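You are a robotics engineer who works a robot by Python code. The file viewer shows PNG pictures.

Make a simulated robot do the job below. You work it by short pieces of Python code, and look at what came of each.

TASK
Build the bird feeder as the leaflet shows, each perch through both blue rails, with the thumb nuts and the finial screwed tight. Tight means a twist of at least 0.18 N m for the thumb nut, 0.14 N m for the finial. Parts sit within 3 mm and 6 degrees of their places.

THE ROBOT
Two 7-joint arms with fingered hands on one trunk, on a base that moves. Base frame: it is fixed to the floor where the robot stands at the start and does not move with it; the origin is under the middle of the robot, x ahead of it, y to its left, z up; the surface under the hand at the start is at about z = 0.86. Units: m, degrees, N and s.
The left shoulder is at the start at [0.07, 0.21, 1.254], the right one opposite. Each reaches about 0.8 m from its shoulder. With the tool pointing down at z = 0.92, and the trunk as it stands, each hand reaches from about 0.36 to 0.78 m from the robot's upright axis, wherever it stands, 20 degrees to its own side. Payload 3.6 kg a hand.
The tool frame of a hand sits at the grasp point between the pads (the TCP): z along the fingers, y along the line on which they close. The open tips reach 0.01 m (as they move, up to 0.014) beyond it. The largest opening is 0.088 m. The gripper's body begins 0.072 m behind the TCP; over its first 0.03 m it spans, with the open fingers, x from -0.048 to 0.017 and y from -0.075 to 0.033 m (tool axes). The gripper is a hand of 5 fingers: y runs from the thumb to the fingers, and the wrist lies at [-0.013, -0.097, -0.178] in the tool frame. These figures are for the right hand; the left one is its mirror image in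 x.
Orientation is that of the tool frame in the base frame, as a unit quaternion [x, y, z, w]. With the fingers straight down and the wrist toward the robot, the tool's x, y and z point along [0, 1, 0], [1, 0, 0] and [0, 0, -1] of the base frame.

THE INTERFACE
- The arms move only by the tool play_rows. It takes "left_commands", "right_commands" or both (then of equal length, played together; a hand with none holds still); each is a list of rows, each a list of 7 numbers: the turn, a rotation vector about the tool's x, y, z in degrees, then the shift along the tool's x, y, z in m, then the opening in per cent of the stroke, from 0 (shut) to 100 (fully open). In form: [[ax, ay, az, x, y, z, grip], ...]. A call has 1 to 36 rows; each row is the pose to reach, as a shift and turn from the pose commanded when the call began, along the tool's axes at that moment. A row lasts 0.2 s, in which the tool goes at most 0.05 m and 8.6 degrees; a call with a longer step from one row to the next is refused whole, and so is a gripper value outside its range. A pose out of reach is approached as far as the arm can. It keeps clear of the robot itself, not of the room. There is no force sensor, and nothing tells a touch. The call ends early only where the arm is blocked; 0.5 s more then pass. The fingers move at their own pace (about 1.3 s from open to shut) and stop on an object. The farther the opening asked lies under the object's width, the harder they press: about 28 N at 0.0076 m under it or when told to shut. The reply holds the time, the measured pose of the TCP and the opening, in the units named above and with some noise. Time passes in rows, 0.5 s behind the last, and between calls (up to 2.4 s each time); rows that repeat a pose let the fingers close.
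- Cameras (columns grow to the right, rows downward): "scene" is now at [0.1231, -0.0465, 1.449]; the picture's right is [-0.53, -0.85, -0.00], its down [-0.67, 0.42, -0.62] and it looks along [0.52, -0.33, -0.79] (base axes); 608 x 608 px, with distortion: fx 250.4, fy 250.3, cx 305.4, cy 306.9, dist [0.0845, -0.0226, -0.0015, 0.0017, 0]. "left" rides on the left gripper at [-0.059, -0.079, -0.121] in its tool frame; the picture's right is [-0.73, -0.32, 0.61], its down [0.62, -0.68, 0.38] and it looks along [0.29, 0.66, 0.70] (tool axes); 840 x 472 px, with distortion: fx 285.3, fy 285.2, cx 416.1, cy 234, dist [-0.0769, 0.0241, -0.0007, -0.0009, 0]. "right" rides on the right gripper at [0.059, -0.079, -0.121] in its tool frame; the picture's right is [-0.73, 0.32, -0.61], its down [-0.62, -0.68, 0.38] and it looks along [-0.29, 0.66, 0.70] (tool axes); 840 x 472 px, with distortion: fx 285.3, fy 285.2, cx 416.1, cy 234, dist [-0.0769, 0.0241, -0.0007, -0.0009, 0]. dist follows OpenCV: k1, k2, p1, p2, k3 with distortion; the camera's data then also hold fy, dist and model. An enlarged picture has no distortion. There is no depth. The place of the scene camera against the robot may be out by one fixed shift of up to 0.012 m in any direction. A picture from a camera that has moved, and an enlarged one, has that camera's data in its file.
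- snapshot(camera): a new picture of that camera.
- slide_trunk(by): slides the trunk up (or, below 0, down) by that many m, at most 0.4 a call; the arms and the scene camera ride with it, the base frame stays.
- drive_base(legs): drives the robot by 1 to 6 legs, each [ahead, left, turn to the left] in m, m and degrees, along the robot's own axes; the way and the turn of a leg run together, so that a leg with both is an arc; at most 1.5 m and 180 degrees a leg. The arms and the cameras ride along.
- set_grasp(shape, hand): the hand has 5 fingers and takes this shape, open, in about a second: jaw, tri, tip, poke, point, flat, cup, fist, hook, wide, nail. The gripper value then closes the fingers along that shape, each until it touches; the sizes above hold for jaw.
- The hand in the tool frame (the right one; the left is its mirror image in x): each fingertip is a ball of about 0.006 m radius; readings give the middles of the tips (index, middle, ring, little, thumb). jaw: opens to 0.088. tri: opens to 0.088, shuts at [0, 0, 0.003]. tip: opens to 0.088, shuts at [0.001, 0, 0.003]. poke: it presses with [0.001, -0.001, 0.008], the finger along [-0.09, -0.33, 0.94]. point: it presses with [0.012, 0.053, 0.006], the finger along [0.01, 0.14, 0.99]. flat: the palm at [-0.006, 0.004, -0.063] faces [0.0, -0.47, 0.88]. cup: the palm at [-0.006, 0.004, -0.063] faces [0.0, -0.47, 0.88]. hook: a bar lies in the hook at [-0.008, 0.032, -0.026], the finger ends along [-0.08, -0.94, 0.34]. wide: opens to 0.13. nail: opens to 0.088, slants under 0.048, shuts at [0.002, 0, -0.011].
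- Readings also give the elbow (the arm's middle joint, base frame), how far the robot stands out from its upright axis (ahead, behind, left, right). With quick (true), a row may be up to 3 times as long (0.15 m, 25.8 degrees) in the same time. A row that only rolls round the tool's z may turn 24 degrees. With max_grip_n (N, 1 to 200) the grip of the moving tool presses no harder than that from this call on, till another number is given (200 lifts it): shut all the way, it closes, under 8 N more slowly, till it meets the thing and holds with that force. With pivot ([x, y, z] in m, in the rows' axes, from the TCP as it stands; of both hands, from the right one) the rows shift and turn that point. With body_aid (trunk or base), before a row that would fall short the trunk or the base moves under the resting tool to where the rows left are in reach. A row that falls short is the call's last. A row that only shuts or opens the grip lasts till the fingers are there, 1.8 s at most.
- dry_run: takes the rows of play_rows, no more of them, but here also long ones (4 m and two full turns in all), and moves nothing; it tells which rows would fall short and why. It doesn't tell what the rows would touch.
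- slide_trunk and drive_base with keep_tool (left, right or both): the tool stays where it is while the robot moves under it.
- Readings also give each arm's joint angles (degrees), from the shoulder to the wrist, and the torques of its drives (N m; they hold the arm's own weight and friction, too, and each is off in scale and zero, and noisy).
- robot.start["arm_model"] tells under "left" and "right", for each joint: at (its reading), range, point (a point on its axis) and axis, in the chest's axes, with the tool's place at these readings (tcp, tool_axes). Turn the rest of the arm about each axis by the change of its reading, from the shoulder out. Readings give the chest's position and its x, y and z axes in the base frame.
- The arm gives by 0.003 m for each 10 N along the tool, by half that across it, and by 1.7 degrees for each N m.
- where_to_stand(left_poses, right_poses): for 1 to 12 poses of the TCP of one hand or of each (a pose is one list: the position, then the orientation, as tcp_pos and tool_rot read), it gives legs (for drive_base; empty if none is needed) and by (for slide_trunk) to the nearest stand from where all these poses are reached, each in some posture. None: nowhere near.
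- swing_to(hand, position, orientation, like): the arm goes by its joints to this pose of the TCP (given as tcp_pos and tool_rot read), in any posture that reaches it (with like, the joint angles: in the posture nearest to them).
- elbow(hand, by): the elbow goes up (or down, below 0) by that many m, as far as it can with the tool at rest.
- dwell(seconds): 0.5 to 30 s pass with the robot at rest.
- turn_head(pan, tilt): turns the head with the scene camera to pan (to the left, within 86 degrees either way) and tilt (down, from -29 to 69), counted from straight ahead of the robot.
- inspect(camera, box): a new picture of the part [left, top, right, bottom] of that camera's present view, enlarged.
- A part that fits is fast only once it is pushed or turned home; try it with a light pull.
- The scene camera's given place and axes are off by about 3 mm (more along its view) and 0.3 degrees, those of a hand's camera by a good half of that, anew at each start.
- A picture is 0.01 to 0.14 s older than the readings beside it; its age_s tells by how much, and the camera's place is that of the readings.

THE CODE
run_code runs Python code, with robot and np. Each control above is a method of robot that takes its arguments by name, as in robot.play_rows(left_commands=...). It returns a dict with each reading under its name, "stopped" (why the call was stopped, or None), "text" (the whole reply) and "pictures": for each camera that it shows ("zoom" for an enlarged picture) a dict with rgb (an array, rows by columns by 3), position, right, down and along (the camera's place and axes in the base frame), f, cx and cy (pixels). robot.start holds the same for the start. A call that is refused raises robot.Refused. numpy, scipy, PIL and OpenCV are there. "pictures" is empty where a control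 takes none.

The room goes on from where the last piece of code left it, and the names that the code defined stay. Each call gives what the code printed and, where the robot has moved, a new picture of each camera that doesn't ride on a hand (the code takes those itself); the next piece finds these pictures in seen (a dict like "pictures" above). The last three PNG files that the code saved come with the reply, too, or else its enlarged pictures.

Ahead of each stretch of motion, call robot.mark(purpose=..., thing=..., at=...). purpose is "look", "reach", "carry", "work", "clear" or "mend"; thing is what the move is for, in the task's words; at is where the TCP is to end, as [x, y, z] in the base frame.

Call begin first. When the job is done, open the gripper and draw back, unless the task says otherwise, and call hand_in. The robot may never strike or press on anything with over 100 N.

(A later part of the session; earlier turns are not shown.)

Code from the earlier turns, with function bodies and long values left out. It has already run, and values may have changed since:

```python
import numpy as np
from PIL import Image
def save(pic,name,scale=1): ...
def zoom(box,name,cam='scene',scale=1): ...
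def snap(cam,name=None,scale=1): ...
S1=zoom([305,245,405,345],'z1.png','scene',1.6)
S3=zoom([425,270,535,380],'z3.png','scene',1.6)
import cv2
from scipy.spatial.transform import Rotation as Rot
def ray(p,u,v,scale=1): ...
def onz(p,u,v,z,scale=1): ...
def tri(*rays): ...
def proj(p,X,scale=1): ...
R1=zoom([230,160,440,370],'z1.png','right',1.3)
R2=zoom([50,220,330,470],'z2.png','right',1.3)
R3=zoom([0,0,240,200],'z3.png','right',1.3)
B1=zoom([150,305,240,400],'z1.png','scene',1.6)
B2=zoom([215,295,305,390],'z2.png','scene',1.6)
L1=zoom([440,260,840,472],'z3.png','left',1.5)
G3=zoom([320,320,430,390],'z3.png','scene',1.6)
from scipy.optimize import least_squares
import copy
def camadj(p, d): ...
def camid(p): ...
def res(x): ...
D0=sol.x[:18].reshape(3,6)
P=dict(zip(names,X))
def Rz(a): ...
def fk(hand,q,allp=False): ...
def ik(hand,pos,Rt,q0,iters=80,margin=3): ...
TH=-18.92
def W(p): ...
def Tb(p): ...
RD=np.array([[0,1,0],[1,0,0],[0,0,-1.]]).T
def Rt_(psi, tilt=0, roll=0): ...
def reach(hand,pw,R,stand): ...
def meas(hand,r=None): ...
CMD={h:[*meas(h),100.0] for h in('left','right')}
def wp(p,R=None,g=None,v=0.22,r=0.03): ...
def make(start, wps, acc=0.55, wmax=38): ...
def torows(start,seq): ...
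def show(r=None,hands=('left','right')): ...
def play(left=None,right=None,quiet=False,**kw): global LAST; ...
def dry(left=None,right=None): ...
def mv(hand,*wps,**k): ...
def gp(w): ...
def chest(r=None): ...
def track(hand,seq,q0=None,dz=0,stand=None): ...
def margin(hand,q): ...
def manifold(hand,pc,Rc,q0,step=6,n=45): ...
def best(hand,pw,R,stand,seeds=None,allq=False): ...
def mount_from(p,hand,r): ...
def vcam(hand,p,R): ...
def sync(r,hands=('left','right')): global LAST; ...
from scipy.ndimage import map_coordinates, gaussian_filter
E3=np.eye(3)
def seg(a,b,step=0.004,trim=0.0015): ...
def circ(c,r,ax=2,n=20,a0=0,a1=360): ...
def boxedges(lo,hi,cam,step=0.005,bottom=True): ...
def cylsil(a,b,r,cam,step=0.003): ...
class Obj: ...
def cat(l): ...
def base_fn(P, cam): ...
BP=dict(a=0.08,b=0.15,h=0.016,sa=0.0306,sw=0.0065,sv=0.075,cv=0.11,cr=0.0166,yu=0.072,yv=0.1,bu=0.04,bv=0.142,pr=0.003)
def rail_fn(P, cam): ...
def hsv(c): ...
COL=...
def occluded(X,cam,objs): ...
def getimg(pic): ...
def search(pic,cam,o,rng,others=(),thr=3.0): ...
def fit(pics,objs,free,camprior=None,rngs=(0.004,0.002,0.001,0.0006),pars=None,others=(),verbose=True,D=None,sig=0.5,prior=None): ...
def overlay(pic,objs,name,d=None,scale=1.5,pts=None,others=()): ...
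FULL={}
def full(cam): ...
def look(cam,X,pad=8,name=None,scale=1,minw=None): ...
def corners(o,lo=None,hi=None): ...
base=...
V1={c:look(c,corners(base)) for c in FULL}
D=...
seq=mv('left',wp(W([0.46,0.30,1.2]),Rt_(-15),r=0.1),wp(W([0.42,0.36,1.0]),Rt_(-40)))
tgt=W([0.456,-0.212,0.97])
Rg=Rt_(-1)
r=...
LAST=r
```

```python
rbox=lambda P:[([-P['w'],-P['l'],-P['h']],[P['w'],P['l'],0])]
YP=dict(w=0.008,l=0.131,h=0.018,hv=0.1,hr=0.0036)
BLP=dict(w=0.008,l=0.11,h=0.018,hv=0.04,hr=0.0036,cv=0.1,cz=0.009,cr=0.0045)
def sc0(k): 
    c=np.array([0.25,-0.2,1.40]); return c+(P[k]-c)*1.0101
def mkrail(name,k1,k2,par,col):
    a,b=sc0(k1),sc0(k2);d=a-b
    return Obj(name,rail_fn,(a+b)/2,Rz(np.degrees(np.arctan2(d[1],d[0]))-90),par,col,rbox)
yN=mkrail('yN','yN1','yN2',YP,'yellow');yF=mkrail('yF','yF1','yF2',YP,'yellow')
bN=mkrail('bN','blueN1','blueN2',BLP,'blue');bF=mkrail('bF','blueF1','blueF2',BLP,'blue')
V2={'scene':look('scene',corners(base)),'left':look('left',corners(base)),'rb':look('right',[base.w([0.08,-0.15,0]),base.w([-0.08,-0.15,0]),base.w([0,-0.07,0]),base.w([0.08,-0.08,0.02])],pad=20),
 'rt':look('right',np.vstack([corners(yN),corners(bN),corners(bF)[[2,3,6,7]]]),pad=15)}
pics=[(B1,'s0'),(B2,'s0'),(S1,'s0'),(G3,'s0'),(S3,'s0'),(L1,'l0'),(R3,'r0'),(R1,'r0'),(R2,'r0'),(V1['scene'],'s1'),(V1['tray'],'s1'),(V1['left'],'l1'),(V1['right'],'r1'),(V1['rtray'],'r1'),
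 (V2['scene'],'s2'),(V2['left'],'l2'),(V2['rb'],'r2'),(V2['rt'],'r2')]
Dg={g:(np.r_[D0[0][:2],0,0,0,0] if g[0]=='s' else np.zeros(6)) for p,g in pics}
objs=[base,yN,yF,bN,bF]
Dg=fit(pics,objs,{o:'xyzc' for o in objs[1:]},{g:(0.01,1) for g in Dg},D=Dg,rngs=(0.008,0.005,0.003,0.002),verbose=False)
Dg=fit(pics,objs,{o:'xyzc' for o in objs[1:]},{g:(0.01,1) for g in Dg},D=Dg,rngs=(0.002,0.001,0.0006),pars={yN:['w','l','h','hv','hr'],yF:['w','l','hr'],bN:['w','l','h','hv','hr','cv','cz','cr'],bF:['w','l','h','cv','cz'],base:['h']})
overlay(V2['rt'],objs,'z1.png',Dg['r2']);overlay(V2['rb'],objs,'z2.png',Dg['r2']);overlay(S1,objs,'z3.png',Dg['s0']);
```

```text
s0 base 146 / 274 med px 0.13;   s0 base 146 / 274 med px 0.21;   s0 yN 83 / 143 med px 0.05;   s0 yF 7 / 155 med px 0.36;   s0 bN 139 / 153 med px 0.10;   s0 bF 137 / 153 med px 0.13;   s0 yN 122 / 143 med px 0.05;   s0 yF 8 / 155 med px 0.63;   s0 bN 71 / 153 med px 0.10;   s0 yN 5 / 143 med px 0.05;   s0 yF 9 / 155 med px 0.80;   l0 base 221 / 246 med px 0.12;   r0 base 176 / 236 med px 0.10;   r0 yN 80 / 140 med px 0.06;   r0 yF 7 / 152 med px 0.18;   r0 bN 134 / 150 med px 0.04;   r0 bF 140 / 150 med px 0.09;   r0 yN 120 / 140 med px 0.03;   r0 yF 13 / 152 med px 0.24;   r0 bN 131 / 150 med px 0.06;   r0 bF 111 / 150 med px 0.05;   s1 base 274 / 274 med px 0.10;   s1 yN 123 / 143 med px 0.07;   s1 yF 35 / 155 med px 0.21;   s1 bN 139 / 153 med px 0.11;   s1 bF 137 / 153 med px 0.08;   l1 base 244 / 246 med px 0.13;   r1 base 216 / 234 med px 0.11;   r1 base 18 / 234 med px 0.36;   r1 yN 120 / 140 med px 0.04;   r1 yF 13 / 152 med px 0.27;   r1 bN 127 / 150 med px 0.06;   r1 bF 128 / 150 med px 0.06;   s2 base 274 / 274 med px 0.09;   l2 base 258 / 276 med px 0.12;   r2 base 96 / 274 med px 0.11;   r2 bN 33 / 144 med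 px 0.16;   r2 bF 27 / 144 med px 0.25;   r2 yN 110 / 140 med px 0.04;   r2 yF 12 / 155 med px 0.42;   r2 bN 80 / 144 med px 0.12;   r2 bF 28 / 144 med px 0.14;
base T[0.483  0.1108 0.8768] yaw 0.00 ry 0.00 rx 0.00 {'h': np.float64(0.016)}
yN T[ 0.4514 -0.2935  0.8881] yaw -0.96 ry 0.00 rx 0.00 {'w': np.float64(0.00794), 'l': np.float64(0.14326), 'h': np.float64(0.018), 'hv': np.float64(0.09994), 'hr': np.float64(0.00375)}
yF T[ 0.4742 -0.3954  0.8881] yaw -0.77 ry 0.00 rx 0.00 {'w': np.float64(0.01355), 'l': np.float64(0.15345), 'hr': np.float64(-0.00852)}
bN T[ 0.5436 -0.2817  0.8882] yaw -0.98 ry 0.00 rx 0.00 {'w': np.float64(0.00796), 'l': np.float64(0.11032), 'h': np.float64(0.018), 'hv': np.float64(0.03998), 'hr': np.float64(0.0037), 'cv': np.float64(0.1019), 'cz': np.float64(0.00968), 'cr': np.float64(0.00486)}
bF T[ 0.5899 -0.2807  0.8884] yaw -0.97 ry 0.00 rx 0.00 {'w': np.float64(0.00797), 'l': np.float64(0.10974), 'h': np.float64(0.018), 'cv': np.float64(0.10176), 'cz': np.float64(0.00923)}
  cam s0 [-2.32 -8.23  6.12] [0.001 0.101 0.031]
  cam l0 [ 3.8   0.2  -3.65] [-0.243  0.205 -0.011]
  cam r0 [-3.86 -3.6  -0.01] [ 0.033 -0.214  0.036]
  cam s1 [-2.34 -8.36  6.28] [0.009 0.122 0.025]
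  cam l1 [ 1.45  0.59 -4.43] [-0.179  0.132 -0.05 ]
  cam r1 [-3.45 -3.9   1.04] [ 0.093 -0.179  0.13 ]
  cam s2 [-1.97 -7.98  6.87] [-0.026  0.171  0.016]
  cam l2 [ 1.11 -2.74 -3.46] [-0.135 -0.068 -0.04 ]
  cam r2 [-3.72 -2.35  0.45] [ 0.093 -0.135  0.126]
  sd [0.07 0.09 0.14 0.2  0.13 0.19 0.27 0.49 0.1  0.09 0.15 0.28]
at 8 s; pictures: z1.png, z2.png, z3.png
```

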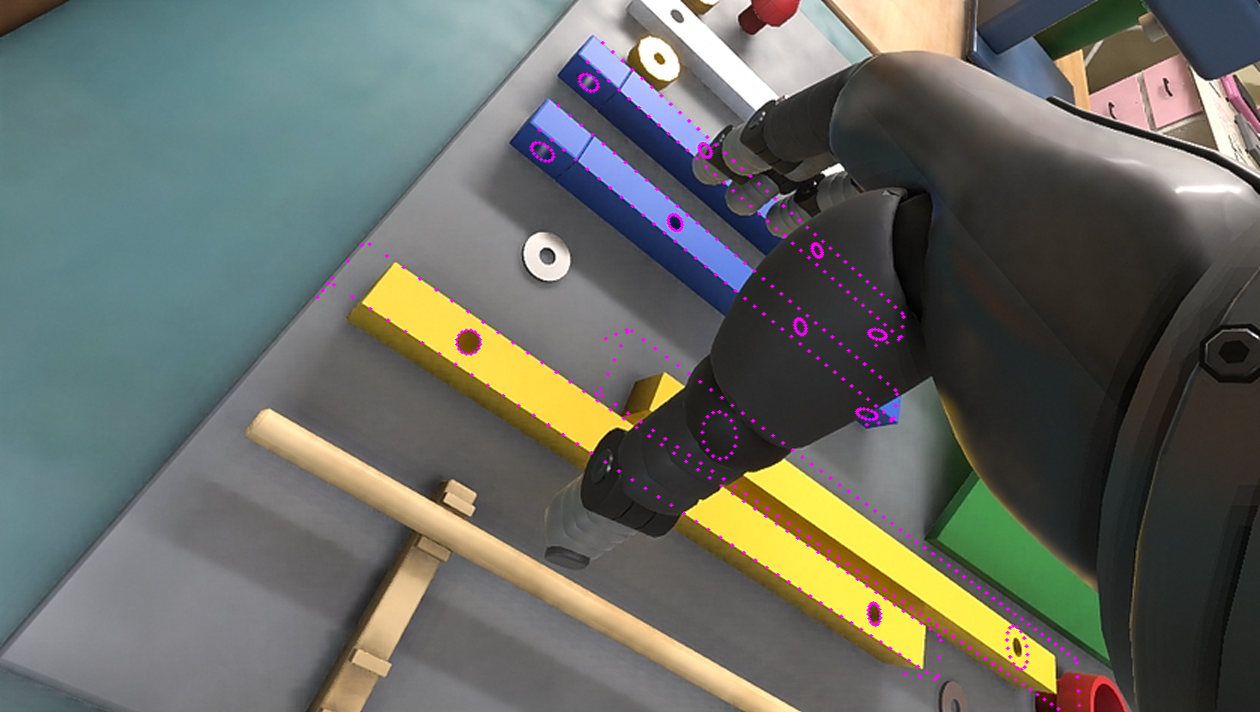

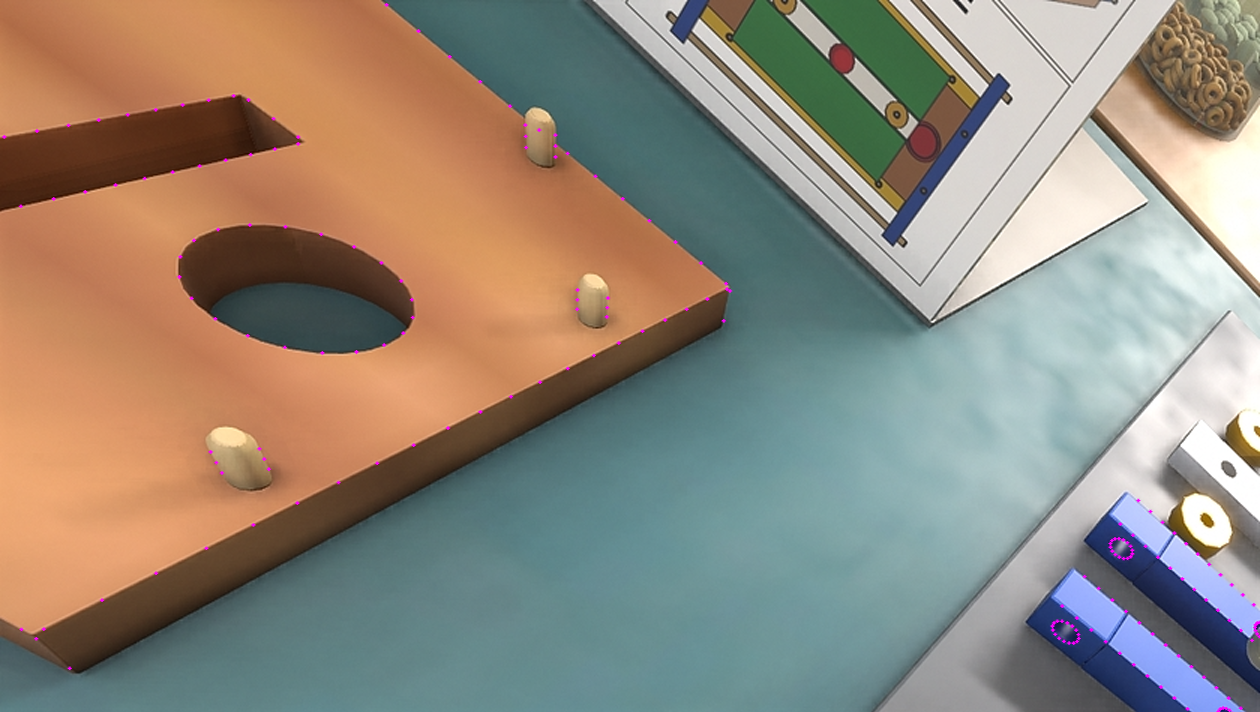

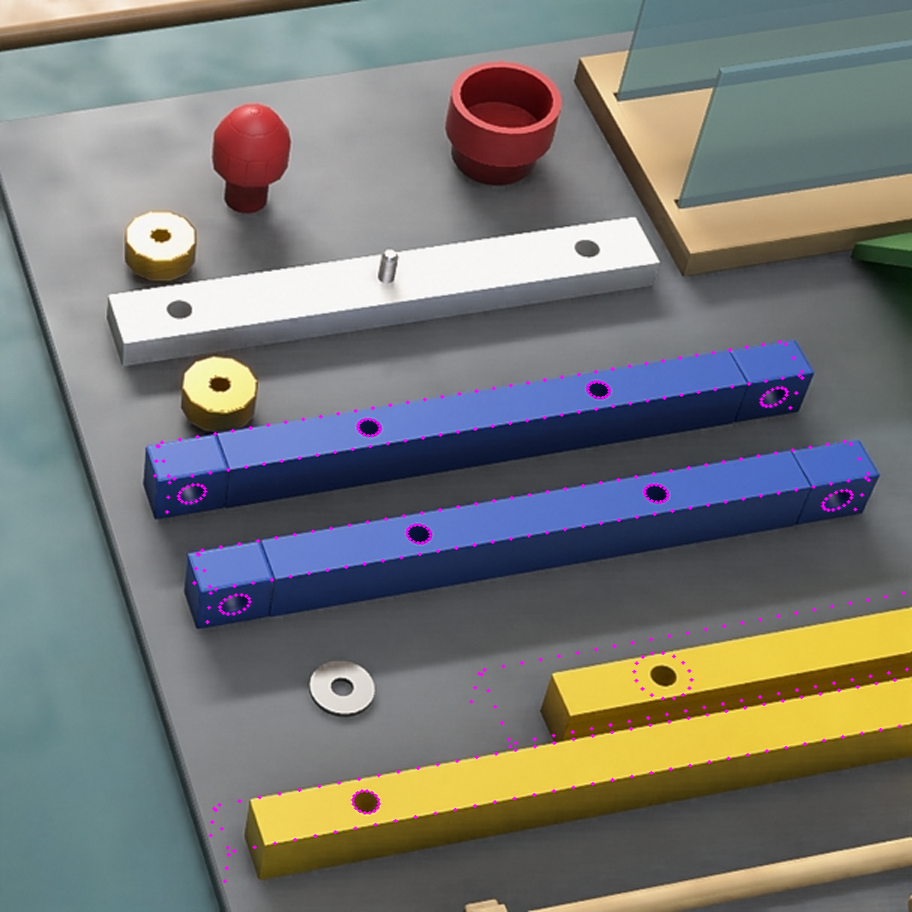

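```python
def seg(a,b,step=0.004,trim=0.0015):
    a=np.array(a,float);b=np.array(b,float);L=np.linalg.norm(b-a);t=(b-a)/L;trim=min(trim,L*0.3)
    n=max(2,int(L/step+0.4137)+1);s=np.linspace(trim,L-trim,n)
    return a+s[:,None]*t,np.tile(t,(n,1))
for o in(yN,yF): o.par.update(w=0.008,l=0.133,hr=0.0037,hv=0.1)
for o in(bN,bF): o.par.update(w=0.008,l=0.114,hr=0.0037,hv=0.04,cv=0.102,cz=0.0095,cr=0.0048)
Dg=fit(pics,objs,{o:'xyzc' for o in objs[1:]},{g:(0.01,1) for g in Dg},D=Dg,rngs=(0.003,0.002,0.001,0.0006),pars={yN:['l'],yF:['l'],bN:['l','cv','cz','cr'],bF:['l','cv','cz']})
CAL=[]  # (camera, given position, given axes, true position, true axes, weight)
def axes(p): return np.array([p['right'],p['down'],p['along']]).T
def addcal(cam,pic,d):
    q=camadj(pic,d); CAL.append((cam,np.array(pic['position']),axes(pic),q['position'],axes(q)))
seen_g=set()
for p,g in pics:
    if g not in seen_g: seen_g.add(g); addcal({'s':'scene','l':'left','r':'right'}[g[0]],p,Dg[g])
MD={}
def calibrate(verbose=True):
    # vision world -> reading world: shift and yaw about the base; each camera: a fixed shift and turn in its own axes
    c0=base.p.copy()
    def rs(x):
        Rw=Rot.from_rotvec([x[4],x[5],x[3]]).as_matrix();out=[]
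        for cam,pg,Ag,pt,At in CAL:
            d=x[6+6*['scene','left','right'].index(cam):][:6]
            out+=list((c0+x[:3]+Rw@(pt-c0)-pg-Ag@d[:3])/0.0007)+list(Rot.from_matrix((Rw@At)@(Ag@Rot.from_rotvec(d[3:]).as_matrix()).T).as_rotvec()/np.radians(0.1))
        out+=list(x[4:6]/0.0003)+list(x[6:9]/0.007)+list(x[9:12]/0.005)
        for k in(12,18): out+=list(x[k:k+3]/0.002)+list(x[k+3:k+6]/0.003)
        return np.array(out)
    s=least_squares(rs,np.zeros(24),x_scale=0.001);x=s.x
    for i,c in enumerate(['scene','left','right']): MD[c]=x[6+6*i:12+6*i]
    if verbose:
        sd=np.sqrt(np.diag(np.linalg.inv(s.jac.T@s.jac)))
        print('world shift T mm',(Tb(x[:3])*1000).round(2),'yaw',np.degrees(x[3]).round(3),'sd',(sd[:4]*1000).round(2))
        for c in MD: print(c,(MD[c][:3]*1000).round(2),np.degrees(MD[c][3:]).round(3))
        print((s.fun[:6*len(CAL)].reshape(-1,6)*[.7,.7,.7,.1,.1,.1]).round(2))
    return x
def d0(cam,pic):
    A=axes(pic); return np.r_[A@MD[cam][:3],A@MD[cam][3:]]
xw=calibrate()
```

```text
s0 base 157 / 296 med px 0.14;   s0 base 157 / 296 med px 0.22;   s0 yN 96 / 142 med px 0.13;   s0 yF 64 / 142 med px 0.10;   s0 bN 161 / 162 med px 0.09;   s0 bF 159 / 162 med px 0.09;   s0 yN 141 / 142 med px 0.09;   s0 yF 87 / 142 med px 0.07;   s0 bN 81 / 162 med px 0.10;   s0 yN 14 / 142 med px 0.13;   s0 yF 58 / 142 med px 0.11;   l0 base 231 / 258 med px 0.12;   r0 base 192 / 258 med px 0.11;   r0 yN 89 / 138 med px 0.14;   r0 yF 63 / 138 med px 0.11;   r0 bN 154 / 158 med px 0.07;   r0 bF 156 / 158 med px 0.06;   r0 yN 137 / 138 med px 0.09;   r0 yF 137 / 138 med px 0.09;   r0 bN 143 / 158 med px 0.04;   r0 bF 117 / 158 med px 0.04;   s1 base 296 / 296 med px 0.09;   s1 yN 142 / 142 med px 0.05;   s1 yF 141 / 142 med px 0.05;   s1 bN 154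 / 162 med px 0.09;   s1 bF 154 / 162 med px 0.09;   l1 base 254 / 258 med px 0.13;   r1 base 235 / 255 med px 0.10;   r1 base 20 / 255 med px 0.33;   r1 yN 136 / 138 med px 0.05;   r1 yF 137 / 138 med px 0.06;   r1 bN 144 / 158 med px 0.05;   r1 bF 142 / 158 med px 0.06;   s2 base 296 / 296 med px 0.09;   l2 base 278 / 299 med px 0.13;   r2 base 105 / 296 med px 0.11;   r2 bN 34 / 150 med px 0.19;   r2 bF 28 / 150 med px 0.24;   r2 yN 116 / 130 med px 0.11;   r2 yF 109 / 142 med px 0.06;   r2 bN 90 / 150 med px 0.09;   r2 bF 30 / 150 med px 0.09;
base T[0.483  0.1108 0.8768] yaw 0.00 ry 0.00 rx 0.00 {}
yN T[ 0.4514 -0.2936  0.888 ] yaw -0.95 ry 0.00 rx 0.00 {'l': np.float64(0.13279)}
yF T[ 0.4742 -0.3956  0.888 ] yaw -0.76 ry 0.00 rx 0.00 {'l': np.float64(0.13274)}
bN T[ 0.5437 -0.2819  0.8881] yaw -0.97 ry 0.00 rx 0.00 {'l': np.float64(0.11373), 'cv': np.float64(0.10196), 'cz': np.float64(0.00972), 'cr': np.float64(0.0049)}
bF T[ 0.5901 -0.2807  0.8882] yaw -0.96 ry 0.00 rx 0.00 {'l': np.float64(0.1137), 'cv': np.float64(0.10197), 'cz': np.float64(0.00956)}
  cam s0 [-2.62 -7.97  5.97] [-0.017  0.073  0.021]
  cam l0 [ 3.8   0.21 -3.65] [-0.243  0.206 -0.009]
  cam r0 [-3.84 -3.67  0.18] [ 0.025 -0.211  0.043]
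  cam s1 [-2.41 -8.18  6.33] [-0.004  0.118  0.02 ]
  cam l1 [ 1.58  0.62 -4.43] [-0.182  0.146 -0.05 ]
  cam r1 [-3.41 -3.89  1.3 ] [ 0.078 -0.174  0.136]
  cam s2 [-1.92 -8.16  6.84] [-0.015  0.173  0.023]
  cam l2 [ 1.09 -2.74 -3.52] [-0.138 -0.076 -0.04 ]
  cam r2 [-3.69 -2.41  0.51] [ 0.097 -0.123  0.131]
  sd [0.06 0.05 0.11 0.19 0.07 0.07 0.13 0.21 0.07 0.05 0.12 0.25]
world shift T mm [0.73 0.79 1.31] yaw -0.039 sd [0.73 0.78 1.41 1.6 ]
scene [ 7.31 -4.73 -6.02] [-0.113  0.036 -0.006]
left [ 0.51 -1.25  3.76] [0.001 0.153 0.009]
right [ 1.2   2.73 -3.14] [0.157 0.057 0.023]
[[-0.26  0.21 -0.38 -0.02 -0.04 -0.  ]
 [ 1.39 -0.5   0.11 -0.06  0.17  0.02]
 [-0.59  0.07 -0.4  -0.07 -0.05 -0.05]
 [-0.12 -0.06 -0.02  0.01 -0.   -0.  ]
 [-0.58  0.6  -0.67 -0.02  0.1  -0.02]
 [-0.26 -0.29  0.72 -0.   -0.04  0.04]
 [ 0.34 -0.22  0.48  0.02  0.05  0.  ]
 [-0.32  0.31  0.26 -0.18 -0.16 -0.01]
 [ 0.4  -0.14 -0.09  0.09  0.01  0.03]]
at 8 s; pictures: none, as the robot has not moved
```

```python
def shift_world(x,objs_):
    global CAL
    Rw=Rot.from_rotvec([x[4],x[5],x[3]]).as_matrix();c0=base.p.copy()
    f=lambda p:c0+x[:3]+Rw@(p-c0)
    for o in objs_: o.p=f(o.p);o.R=Rw@o.R
    CAL=[(c,pg,Ag,f(pt),Rw@At) for c,pg,Ag,pt,At in CAL]
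xw[4:6]=0; shift_world(xw,objs)
for g in Dg: Dg[g][:3]+=xw[:3]
Dg=fit(pics,objs,{},{g:(0.01,1) for g in Dg},D=Dg,rngs=(0.001,0.0006),verbose=False)
def A_(p,g): return camadj(p,Dg[g])
def rod_fn(P,cam):
    o=cylsil([0,-P['l']+0.002,0],[0,P['l']-0.002,0],P['r'],cam,0.005)
    for s in(1,-1):
        c=np.array([0,s*P['l'],0]);d=cam-c
        X,Tn=circ(c,P['r']-0.001,ax=1,n=14);rad=X-c;fac=d[1]*s/np.linalg.norm(d)
        keep=(rad@d<-0.3*np.linalg.norm(rad,axis=1)*np.linalg.norm(d[[0,2]])) if fac>0 else (rad@d>0.3*np.linalg.norm(rad,axis=1)*np.linalg.norm(d[[0,2]]))
        o.append((X[keep],Tn[keep]))
    return o
rods=[]
for nm,a,b,c in[('p1',(156,456),(386,105),(280,530)),('p2',(765,394),(577,436),(826,473))]:
    x,e=tri(ray(A_(G3,'s0'),*a,1.6),ray(A_(R2,'r0'),*b,1.3));y=onz(A_(S3,'s0'),*c,x[2],1.6);print(Tb(x),e,Tb(y),np.linalg.norm(x-y))
    d=x-y;rods.append(Obj(nm,rod_fn,(x+y)/2,Rz(np.degrees(np.arctan2(d[1],d[0]))-90),dict(l=np.linalg.norm(d)/2,r=0.004),'wood'))
p1,p2=rods
for o in(yN,yF,bN,bF): o.par['bot']=1;o.par['h']=0.02
fit(pics,[p1,p2,yN,bN],{p1:'xyzac',p2:'xyzac'},D=Dg,rngs=(0.002,0.001,0.0006),pars={p1:['l','r'],p2:['l','r'],yN:['h'],bN:['h']},others=objs)
overlay(V2['rt'],objs+rods,'z1.png',Dg['r2']);overlay(S3,objs+rods,'z2.png',Dg['s0'])
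gpnt=yN.w([0,0.08,-0.005]);Rg=yN.R@RD
seq=mv('right',wp(gpnt+[0,0,0.03],Rg,gp(0.03)),wp(gpnt),wp(gpnt+[0,0,0.07]),wp(base.w([0.072,0.08,0.08]),base.R@RD),wp(base.w([0.072,0.08,0.02])))
dry(right=seq)
seq=mv('right',wp(gpnt+[0,0,0.03],Rg,gp(0.03)),wp(gpnt),wp(gpnt+[0,0,0.07]),wp(base.w([-0.072,0.08,0.08]),base.R@RD),wp(base.w([-0.072,0.08,0.02])))
dry(right=seq);
```

```text
[ 0.4085 -0.1591  0.8831] [0.0003 0.0003] [ 0.4028 -0.4769  0.8831] 0.31792581126946035
[ 0.3884 -0.336   0.8826] [0. 0.] [ 0.3837 -0.6522  0.8826] 0.31626523585824007
   s0 p1 34 / 138 med px 0.06;   s0 yN 135 / 191 med px 0.09;   s0 bN 204 / 205 med px 0.10;   s0 p1 106 / 138 med px 0.09;   s0 p2 27 / 142 med px 0.20;   s0 yN 191 / 191 med px 0.08;   s0 bN 124 / 205 med px 0.10;   s0 p1 40 / 138 med px 0.12;   s0 p2 111 / 142 med px 0.10;   s0 yN 16 / 191 med px 0.12;   r0 p1 49 / 140 med px 0.15;   r0 yN 120 / 183 med px 0.12;   r0 bN 193 / 197 med px 0.06;   r0 p1 126 / 140 med px 0.05;   r0 p2 44 / 142 med px 0.06;   r0 yN 182 / 183 med px 0.07;   r0 bN 181 / 197 med px 0.04;   s1 p1 138 / 138 med px 0.10;   s1 p2 76 / 142 med px 0.08;   s1 yN 190 / 191 med px 0.05;   s1 bN 195 / 205 med px 0.08;   r1 p1 138 / 138 med px 0.07;   r1 p2 55 / 142 med px 0.08;   r1 yN 182 / 183 med px 0.05;   r1 bN 184 / 197 med px 0.05;   r2 bN 42 / 189 med px 0.19;   r2 p1 83 / 140 med px 0.11;   r2 yN 154 / 175 med px 0.10;   r2 bN 112 / 189 med px 0.09;
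p1 T[ 0.4059 -0.3172  0.8836] yaw -0.99 ry 0.00 rx 0.01 {'l': np.float64(0.15966), 'r': np.float64(0.00382)}
p2 T[ 0.3859 -0.4957  0.8827] yaw -0.57 ry 0.01 rx 0.57 {'l': np.float64(0.16394), 'r': np.float64(0.00391)}
yN T[ 0.4519 -0.2928  0.8893] yaw -0.99 ry 0.00 rx 0.00 {'h': np.float64(0.0197)}
bN T[ 0.5442 -0.2811  0.8894] yaw -1.01 ry 0.00 rx 0.00 {'h': np.float64(0.01975)}
  sd [ 0.02  0.07  0.06  0.66  0.2   0.62 70.7   0.99  1.9   0.83  0.07  0.01]
every row is in reach
right fingertips at the last pose, as now bent (base frame): [[0.636, -0.01, 0.896], [0.632, -0.024, 0.895], [0.628, -0.037, 0.898], [0.622, -0.049, 0.914], [0.541, 0.017, 0.897]]
every row is in reach
right fingertips at the last pose, as now bent (base frame): [[0.5, 0.037, 0.896], [0.496, 0.023, 0.895], [0.491, 0.01, 0.898], [0.485, -0.002, 0.914], [0.404, 0.064, 0.897]]
at 8 s; pictures: scene, z1.png, z2.png
```

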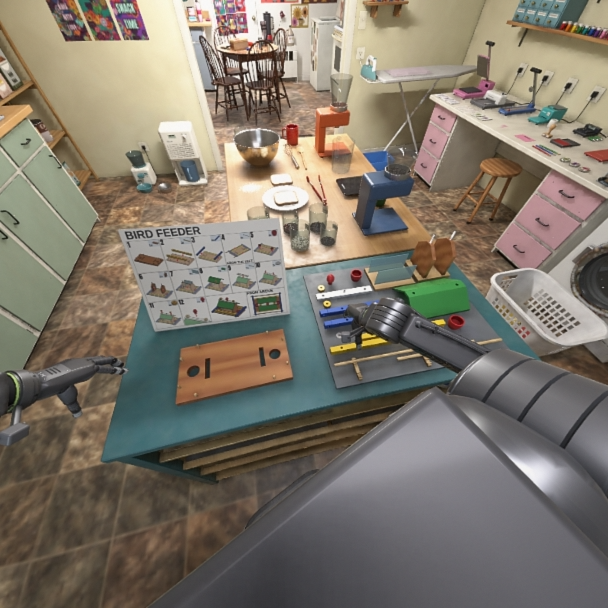

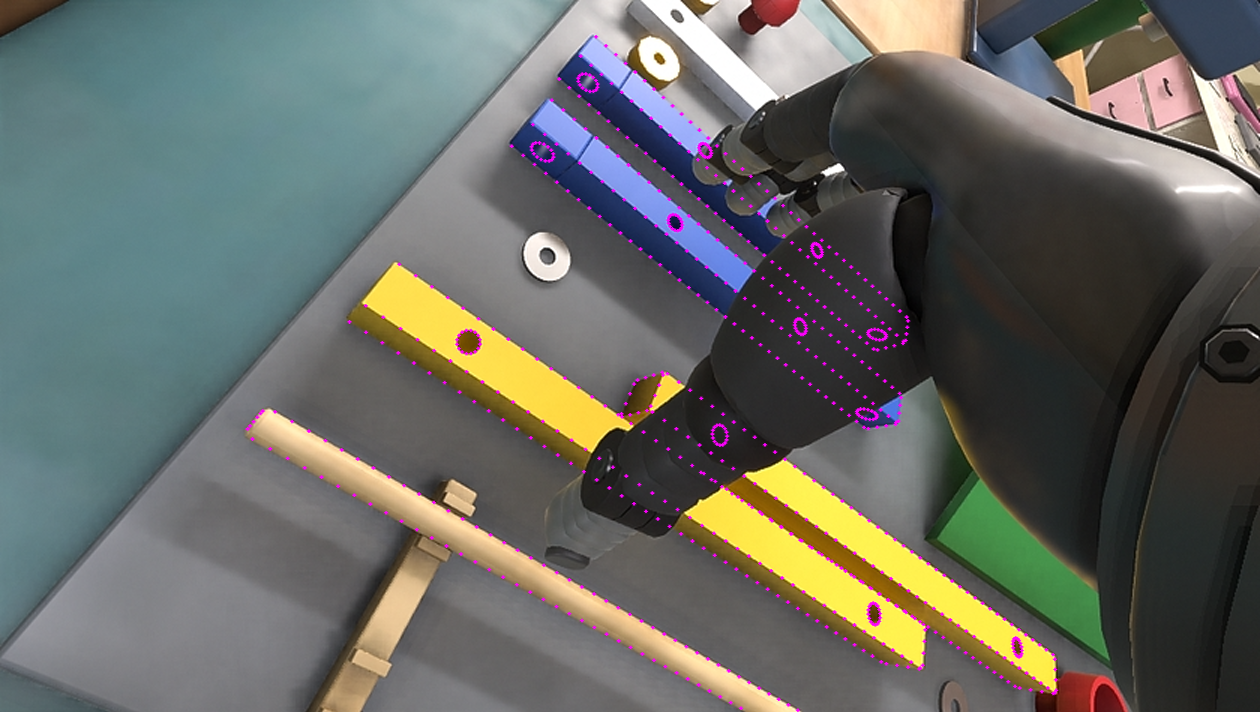

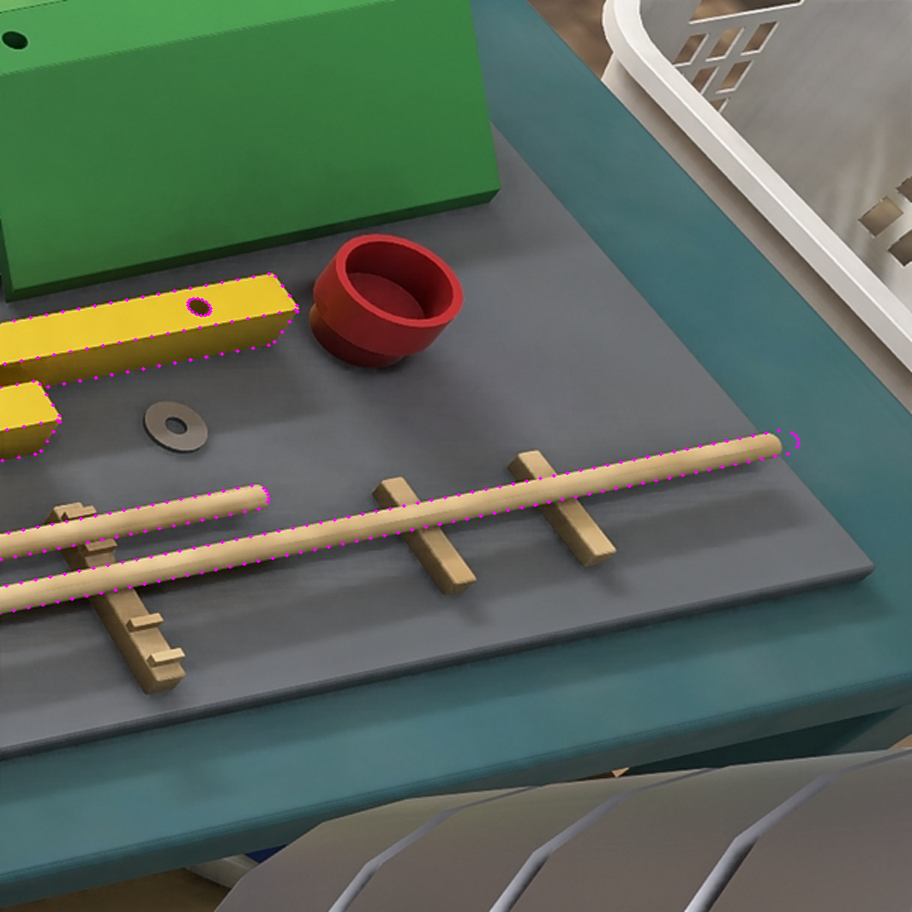

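```python
for o in(yN,yF,bN,bF): o.par['h']=0.02;o.par['bot']=0
for o in(yN,yF): o.par['l']=0.133
for o in(bN,bF): o.par.update(l=0.114,cv=0.102,cz=0.01,cr=0.0049)
for o in rods: o.par.update(l=0.16,r=0.004)
gpnt=yN.w([0,0.082,-0.004]);Rg=yN.R@RD
robot.mark(purpose='reach',thing='yellow rail',at=gpnt.tolist())
seq=mv('right',wp(gpnt+[0,0,0.03],Rg,gp(0.032),v=0.07),wp(gpnt,v=0.06))
r=play(right=seq);print(r['right_fingertips'])
full('right');save(FULL['right'],'z1.png',1.4)
def tcp_pts(hand,x): 
    p,R=meas(hand); return p+np.atleast_2d(x)@R.T
z=look('right',tcp_pts('right',[[0.04,0,0],[-0.04,0,0],[0,0.04,0],[0,-0.04,0.01]]),name='z2.png',scale=1.4)
```

```text
t 10.4 stopped: None
  right T [ 0.4547 -0.2101  0.8864] err mm [1.4 0.7 1.1] deg [ 0.   0.  -0.2] open 0.0331 q [-27.3, 40.5, -2.2, 119.5, 6.9, -58.3, 49.4] tq [1.94, 9.37, 2.66, 4.15, -0.16, 0.24, 0.05]
[[0.0059, 0.0214, 0.0025], [-0.0084, 0.0225, 0.0029], [-0.0233, 0.0218, 0.0001], [-0.0357, 0.0244, -0.0102], [-0.0001, -0.0233, 0.0029]]
at 10 s; pictures: scene, z1.png, z2.png
```

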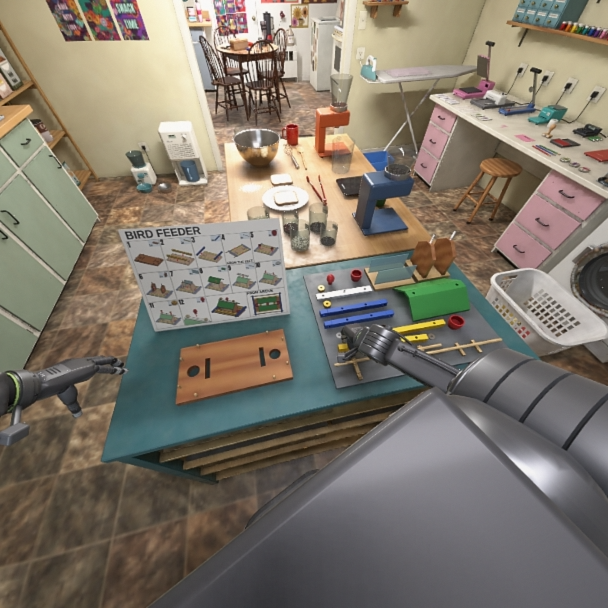

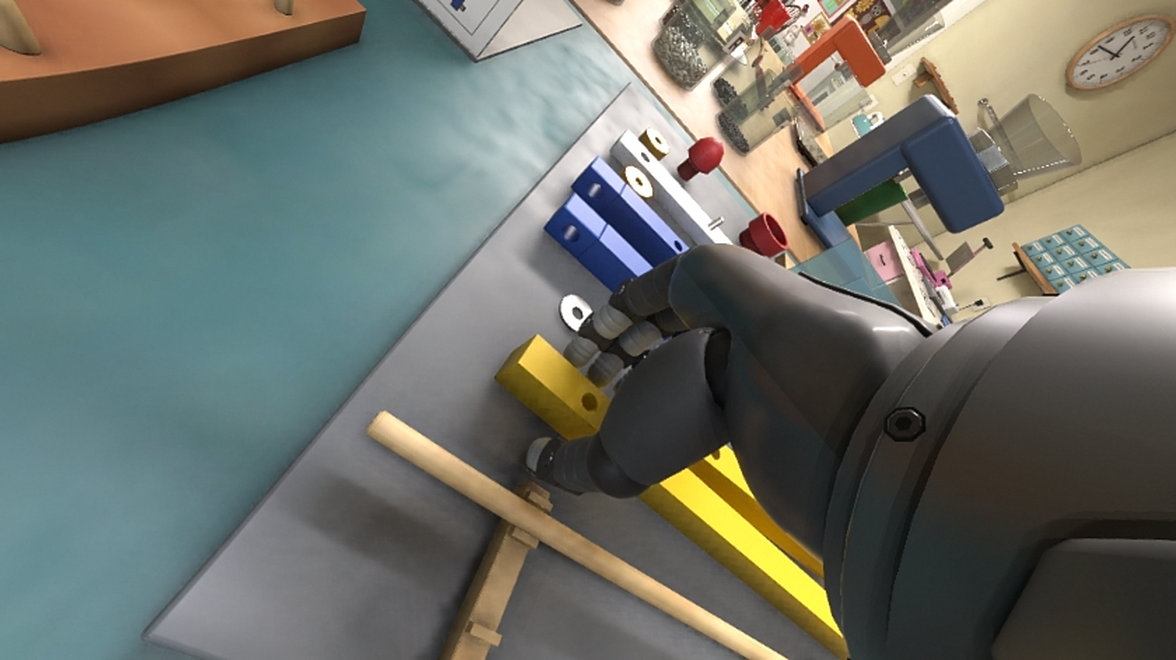

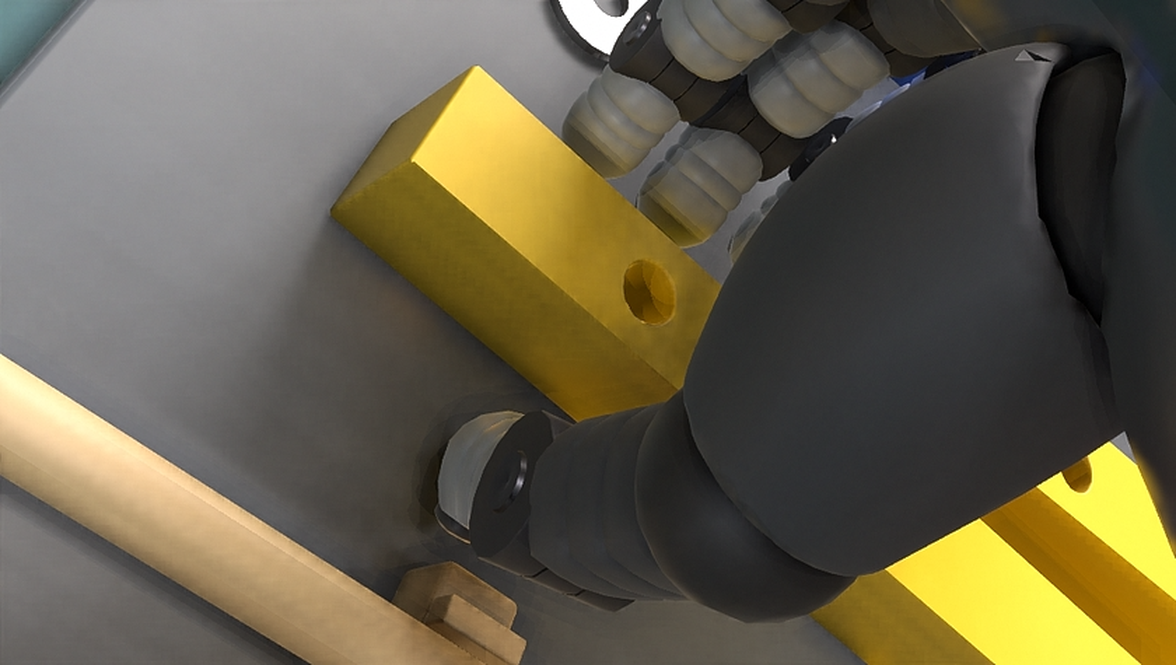

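```python
def trim(hand,gain=0.5):
    p,R=meas(hand);CMD[hand][0]=CMD[hand][0]+gain*(p-CMD[hand][0]);CMD[hand][1]=Rot.from_rotvec(gain*Rot.from_matrix(R@CMD[hand][1].T).as_rotvec()).as_matrix()@CMD[hand][1]
def calpic(cam,pics_,objs_,add=True,**k):
    D=fit([(p,cam) for p in pics_],objs_,{},{cam:(0.004,0.4)},D={cam:d0(cam,pics_[0])},rngs=(0.003,0.0015,0.0008),**k)
    print('  vs calibration mm',(Tb((D[cam]-d0(cam,pics_[0]))[:3])*1000).round(2),np.degrees(Tb((D[cam]-d0(cam,pics_[0]))[3:])).round(2))
    if add: addcal(cam,pics_[0],D[cam])
    return D[cam]
zz=look('right',np.vstack([corners(yN)[[2,3,6,7]],corners(bF)[[2,3,6,7]],p1.w([0,0.16,0]),p1.w([0,0.0,0])]),pad=15)
zb=look('right',[base.w([0.08,-0.15,0]),base.w([-0.06,-0.15,-0.016])],pad=15)
calpic('right',[zz,zb],objs+rods)
trim('right',0.7)
gpnt=yN.w([0,0.082,-0.006])
def grip(hand,g,n=1): return [(CMD[hand][0],CMD[hand][1],g)]*n
seq=mv('right',wp(gpnt,Rg,gp(0.026),v=0.03))
seq+=[(gpnt,Rg,0.0)]
r=play(right=seq);print(r['right_fingertips'])
full('right');z=look('right',tcp_pts('right',[[0.06,0,0],[-0.04,0,0],[0,0.04,0],[0,-0.04,0.01]]),name='z2.png',scale=1.4)
```

```text
right yN 19 / 130 med px 0.90;   right yF 22 / 142 med px 0.33;   right bN 36 / 158 med px 0.34;   right bF 43 / 150 med px 0.20;   right p1 83 / 140 med px 0.19;   right base 34 / 296 med px 0.31;
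base T[0.4837 0.1116 0.8781] yaw -0.04 ry 0.00 rx 0.00 {}
yN T[ 0.4519 -0.2928  0.8893] yaw -0.99 ry 0.00 rx 0.00 {}
yF T[ 0.4746 -0.3948  0.8894] yaw -0.80 ry 0.00 rx 0.00 {}
bN T[ 0.5442 -0.2811  0.8894] yaw -1.01 ry 0.00 rx 0.00 {}
bF T[ 0.5906 -0.28    0.8895] yaw -1.00 ry 0.00 rx 0.00 {}
p1 T[ 0.4059 -0.3172  0.8836] yaw -0.99 ry 0.00 rx 0.01 {}
p2 T[ 0.3859 -0.4957  0.8827] yaw -0.57 ry 0.01 rx 0.57 {}
  cam right [-1.95 -2.31  3.22] [-0.044 -0.063  0.114]
  sd [0.06 0.1  0.07 0.38 0.39 0.21]
  vs calibration mm [ 1.62 -0.73  1.35] [-0.07  0.09  0.06]
t 12.2 stopped: None
  right T [ 0.4528 -0.2117  0.8828] err mm [-0.5 -0.9 -0.5] deg [0.07 0.09 0.28] open 0.0091 q [-27.6, 40.8, -2.2, 119.1, 7.1, -57.4, 49.0] tq [2.49, 8.91, 2.33, 3.71, -0.1, 0.24, 0.11]
[[0.0027, 0.0108, 0.0034], [-0.0074, 0.0098, 0.0033], [-0.0225, 0.0086, 0.0001], [-0.0365, 0.0056, -0.0095], [0.0017, -0.0118, 0.002]]
at 12 s; pictures: scene, z2.png
```

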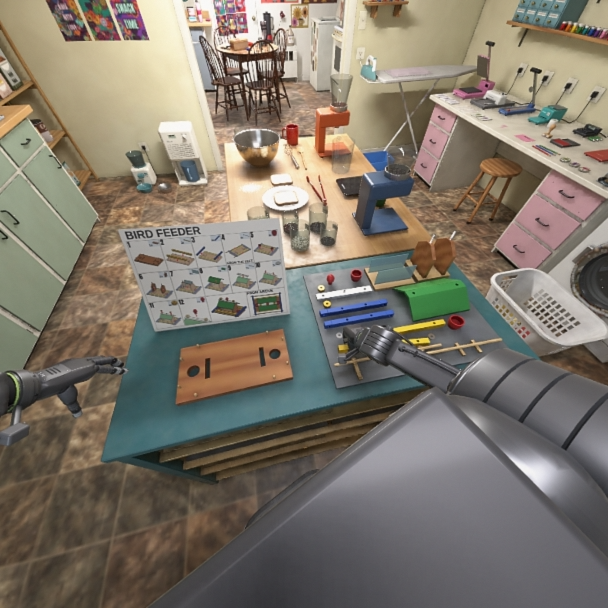

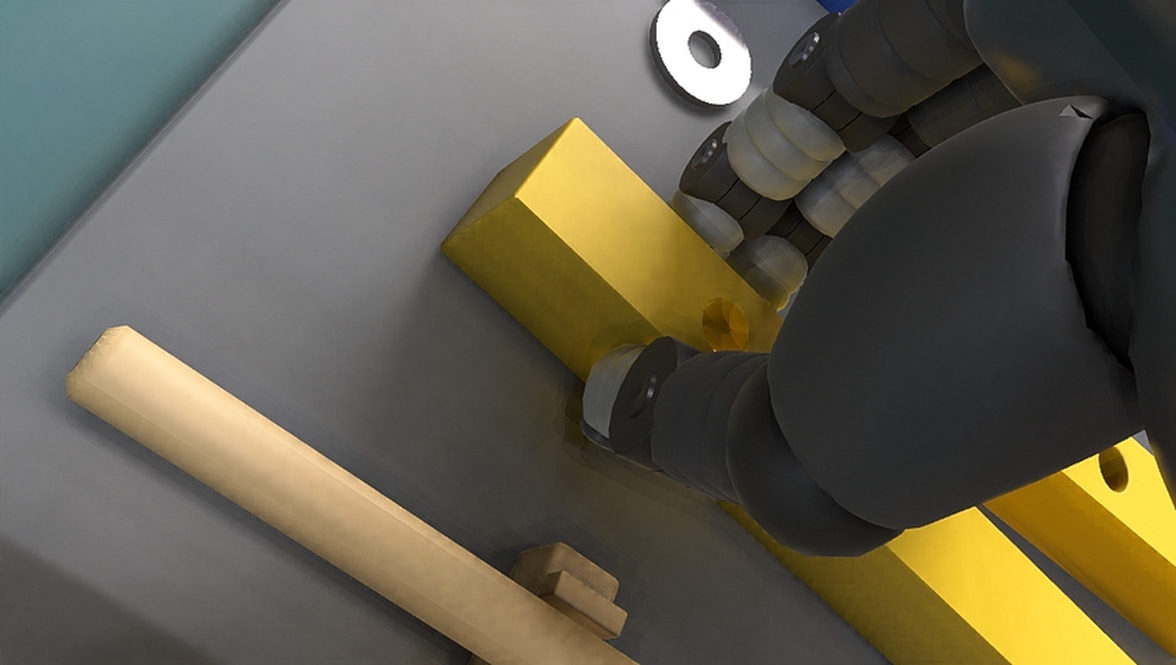

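```python
full('scene')
zs=look('scene',np.vstack([corners(yN),corners(yF)]),name='z1.png',scale=1.5)
zr=look('right',np.vstack([corners(yN),p1.w([0,0.16,0])]),pad=20)
overlay(zr,[yN,yF,p1],'z3.png',d0('right',zr));overlay(zs,[yN,yF,p1],'z1.png',d0('scene',zs));
```

```text
at 12 s; pictures: z3.png, z1.png
```

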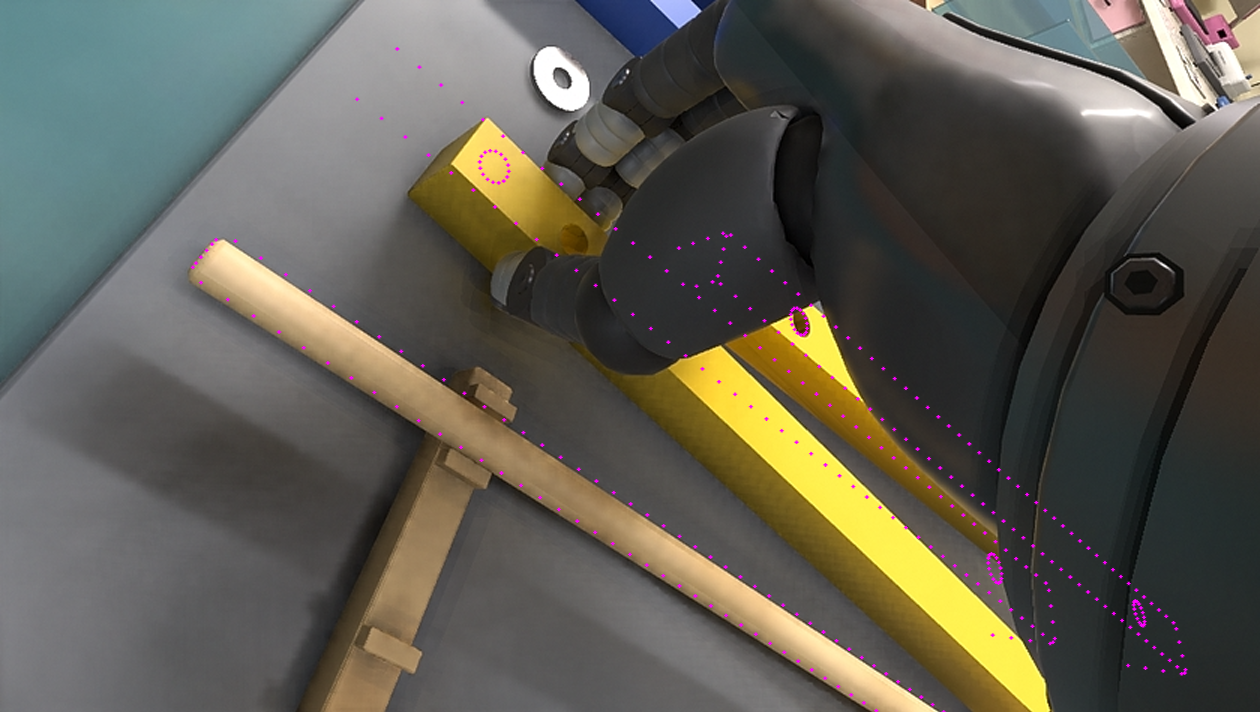

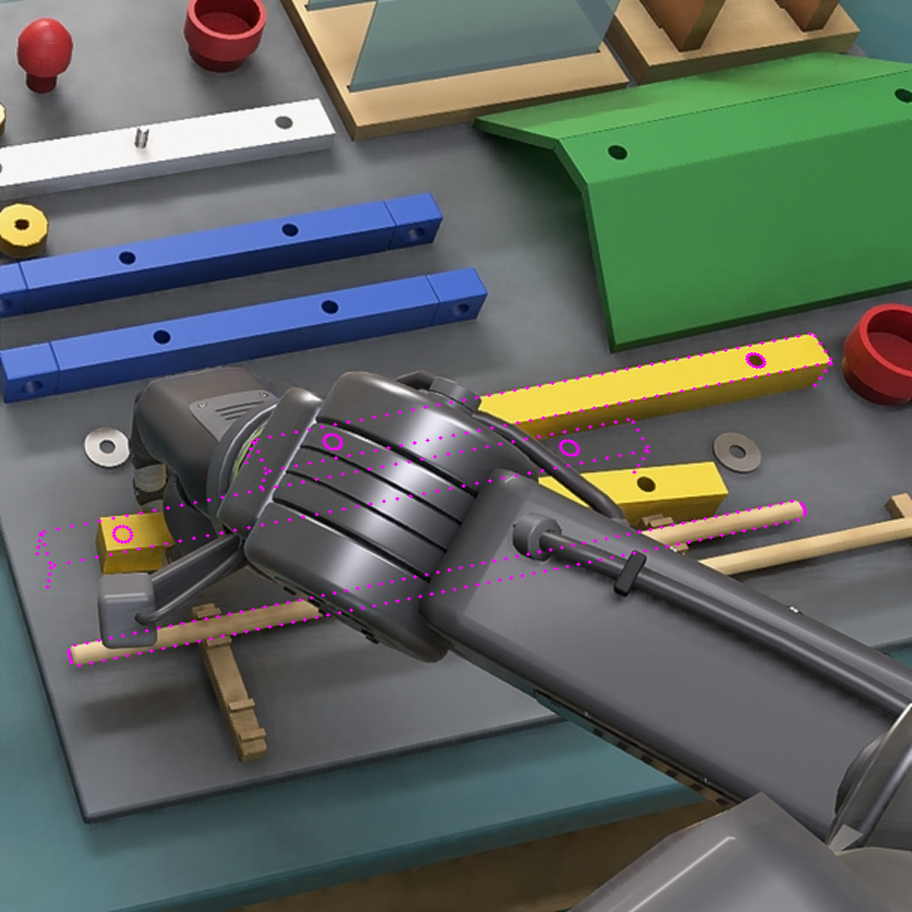

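```python
h1=onz(camadj(zr,d0('right',zr)),573,238,0.8893,1.5);h2=onz(camadj(zs,d0('scene',zs)),646,484,0.8893,1.5)
print(Tb(h1),Tb(h2),np.linalg.norm(h1-h2))
d=h1-h2;yN.p=(h1+h2)/2;yN.R=Rz(np.degrees(np.arctan2(d[1],d[0]))-90)
yN0=copy.copy(yN);yN0.name='yN before closing'
fit([(zz,'r')],[yN0],{yN0:'xyc'},D={'r':d0('right',zz)},rngs=(0.006,0.004,0.002,0.001))
D=fit([(zs,'s'),(zr,'r')],[yN,yF,p1,bN,bF],{yN:'xyzabc'},{'s':(0.001,0.1),'r':(0.001,0.1)},D={'s':d0('scene',zs),'r':d0('right',zr)},rngs=(0.003,0.002,0.001,0.0006))
overlay(zr,[yN,yF,p1],'z3.png',D['r']);overlay(zs,[yN,yF,p1],'z1.png',D['s']);overlay(zz,[yN0,yF,p1],'z2.png',d0('right',zz));
def inhand(o,hand,ref=None):
    p,R=ref or CMD[hand][:2]; t=R.T@(o.p-p);M=R.T@o.R
    print(o.name,'in hand',(t*1000).round(1),Rot.from_matrix(RD@M).as_euler('ZYX',degrees=True).round(2)); return t,M
IH=inhand(yN,'right')
```

```text
[ 0.4514 -0.2174  0.8893] [ 0.4262 -0.4161  0.8893] 0.2003225710700027
   r yN before closing 88 / 142 med px 0.24;
yN before closing T[ 0.4443 -0.3166  0.8893] yaw -4.92 ry 0.00 rx 0.00 {}
  sd [0.04 0.07 0.57]
   s yN 65 / 142 med px 0.17;   s yF 78 / 142 med px 0.07;   s p1 75 / 138 med px 0.29;   s bN 145 / 162 med px 0.08;   s bF 131 / 162 med px 0.07;   r yN 93 / 142 med px 0.08;   r yF 27 / 142 med px 0.40;   r p1 83 / 140 med px 0.17;   r bN 4 / 150 med px 0.50;
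yN T[ 0.4388 -0.3166  0.8896] yaw -7.20 ry 2.30 rx -0.00 {}
yF T[ 0.4746 -0.3948  0.8894] yaw -0.80 ry 0.00 rx 0.00 {}
p1 T[ 0.4059 -0.3172  0.8836] yaw -0.99 ry 0.00 rx 0.01 {}
bN T[ 0.5442 -0.2811  0.8894] yaw -1.01 ry 0.00 rx 0.00 {}
bF T[ 0.5906 -0.28    0.8895] yaw -1.00 ry 0.00 rx 0.00 {}
  cam s [-1.45 -6.91  7.83] [-0.018  0.143 -0.023]
  cam r [-2.39 -1.87  0.85] [ 0.077 -0.147  0.036]
  sd [0.12 0.1  0.19 1.52 4.71 0.89 0.23 0.22 0.23 0.29 0.3  0.21]
yN in hand [-106.1  -12.7   -6.3] [-6.21  2.3  -0.  ]
at 12 s; pictures: z3.png, z1.png, z2.png
```

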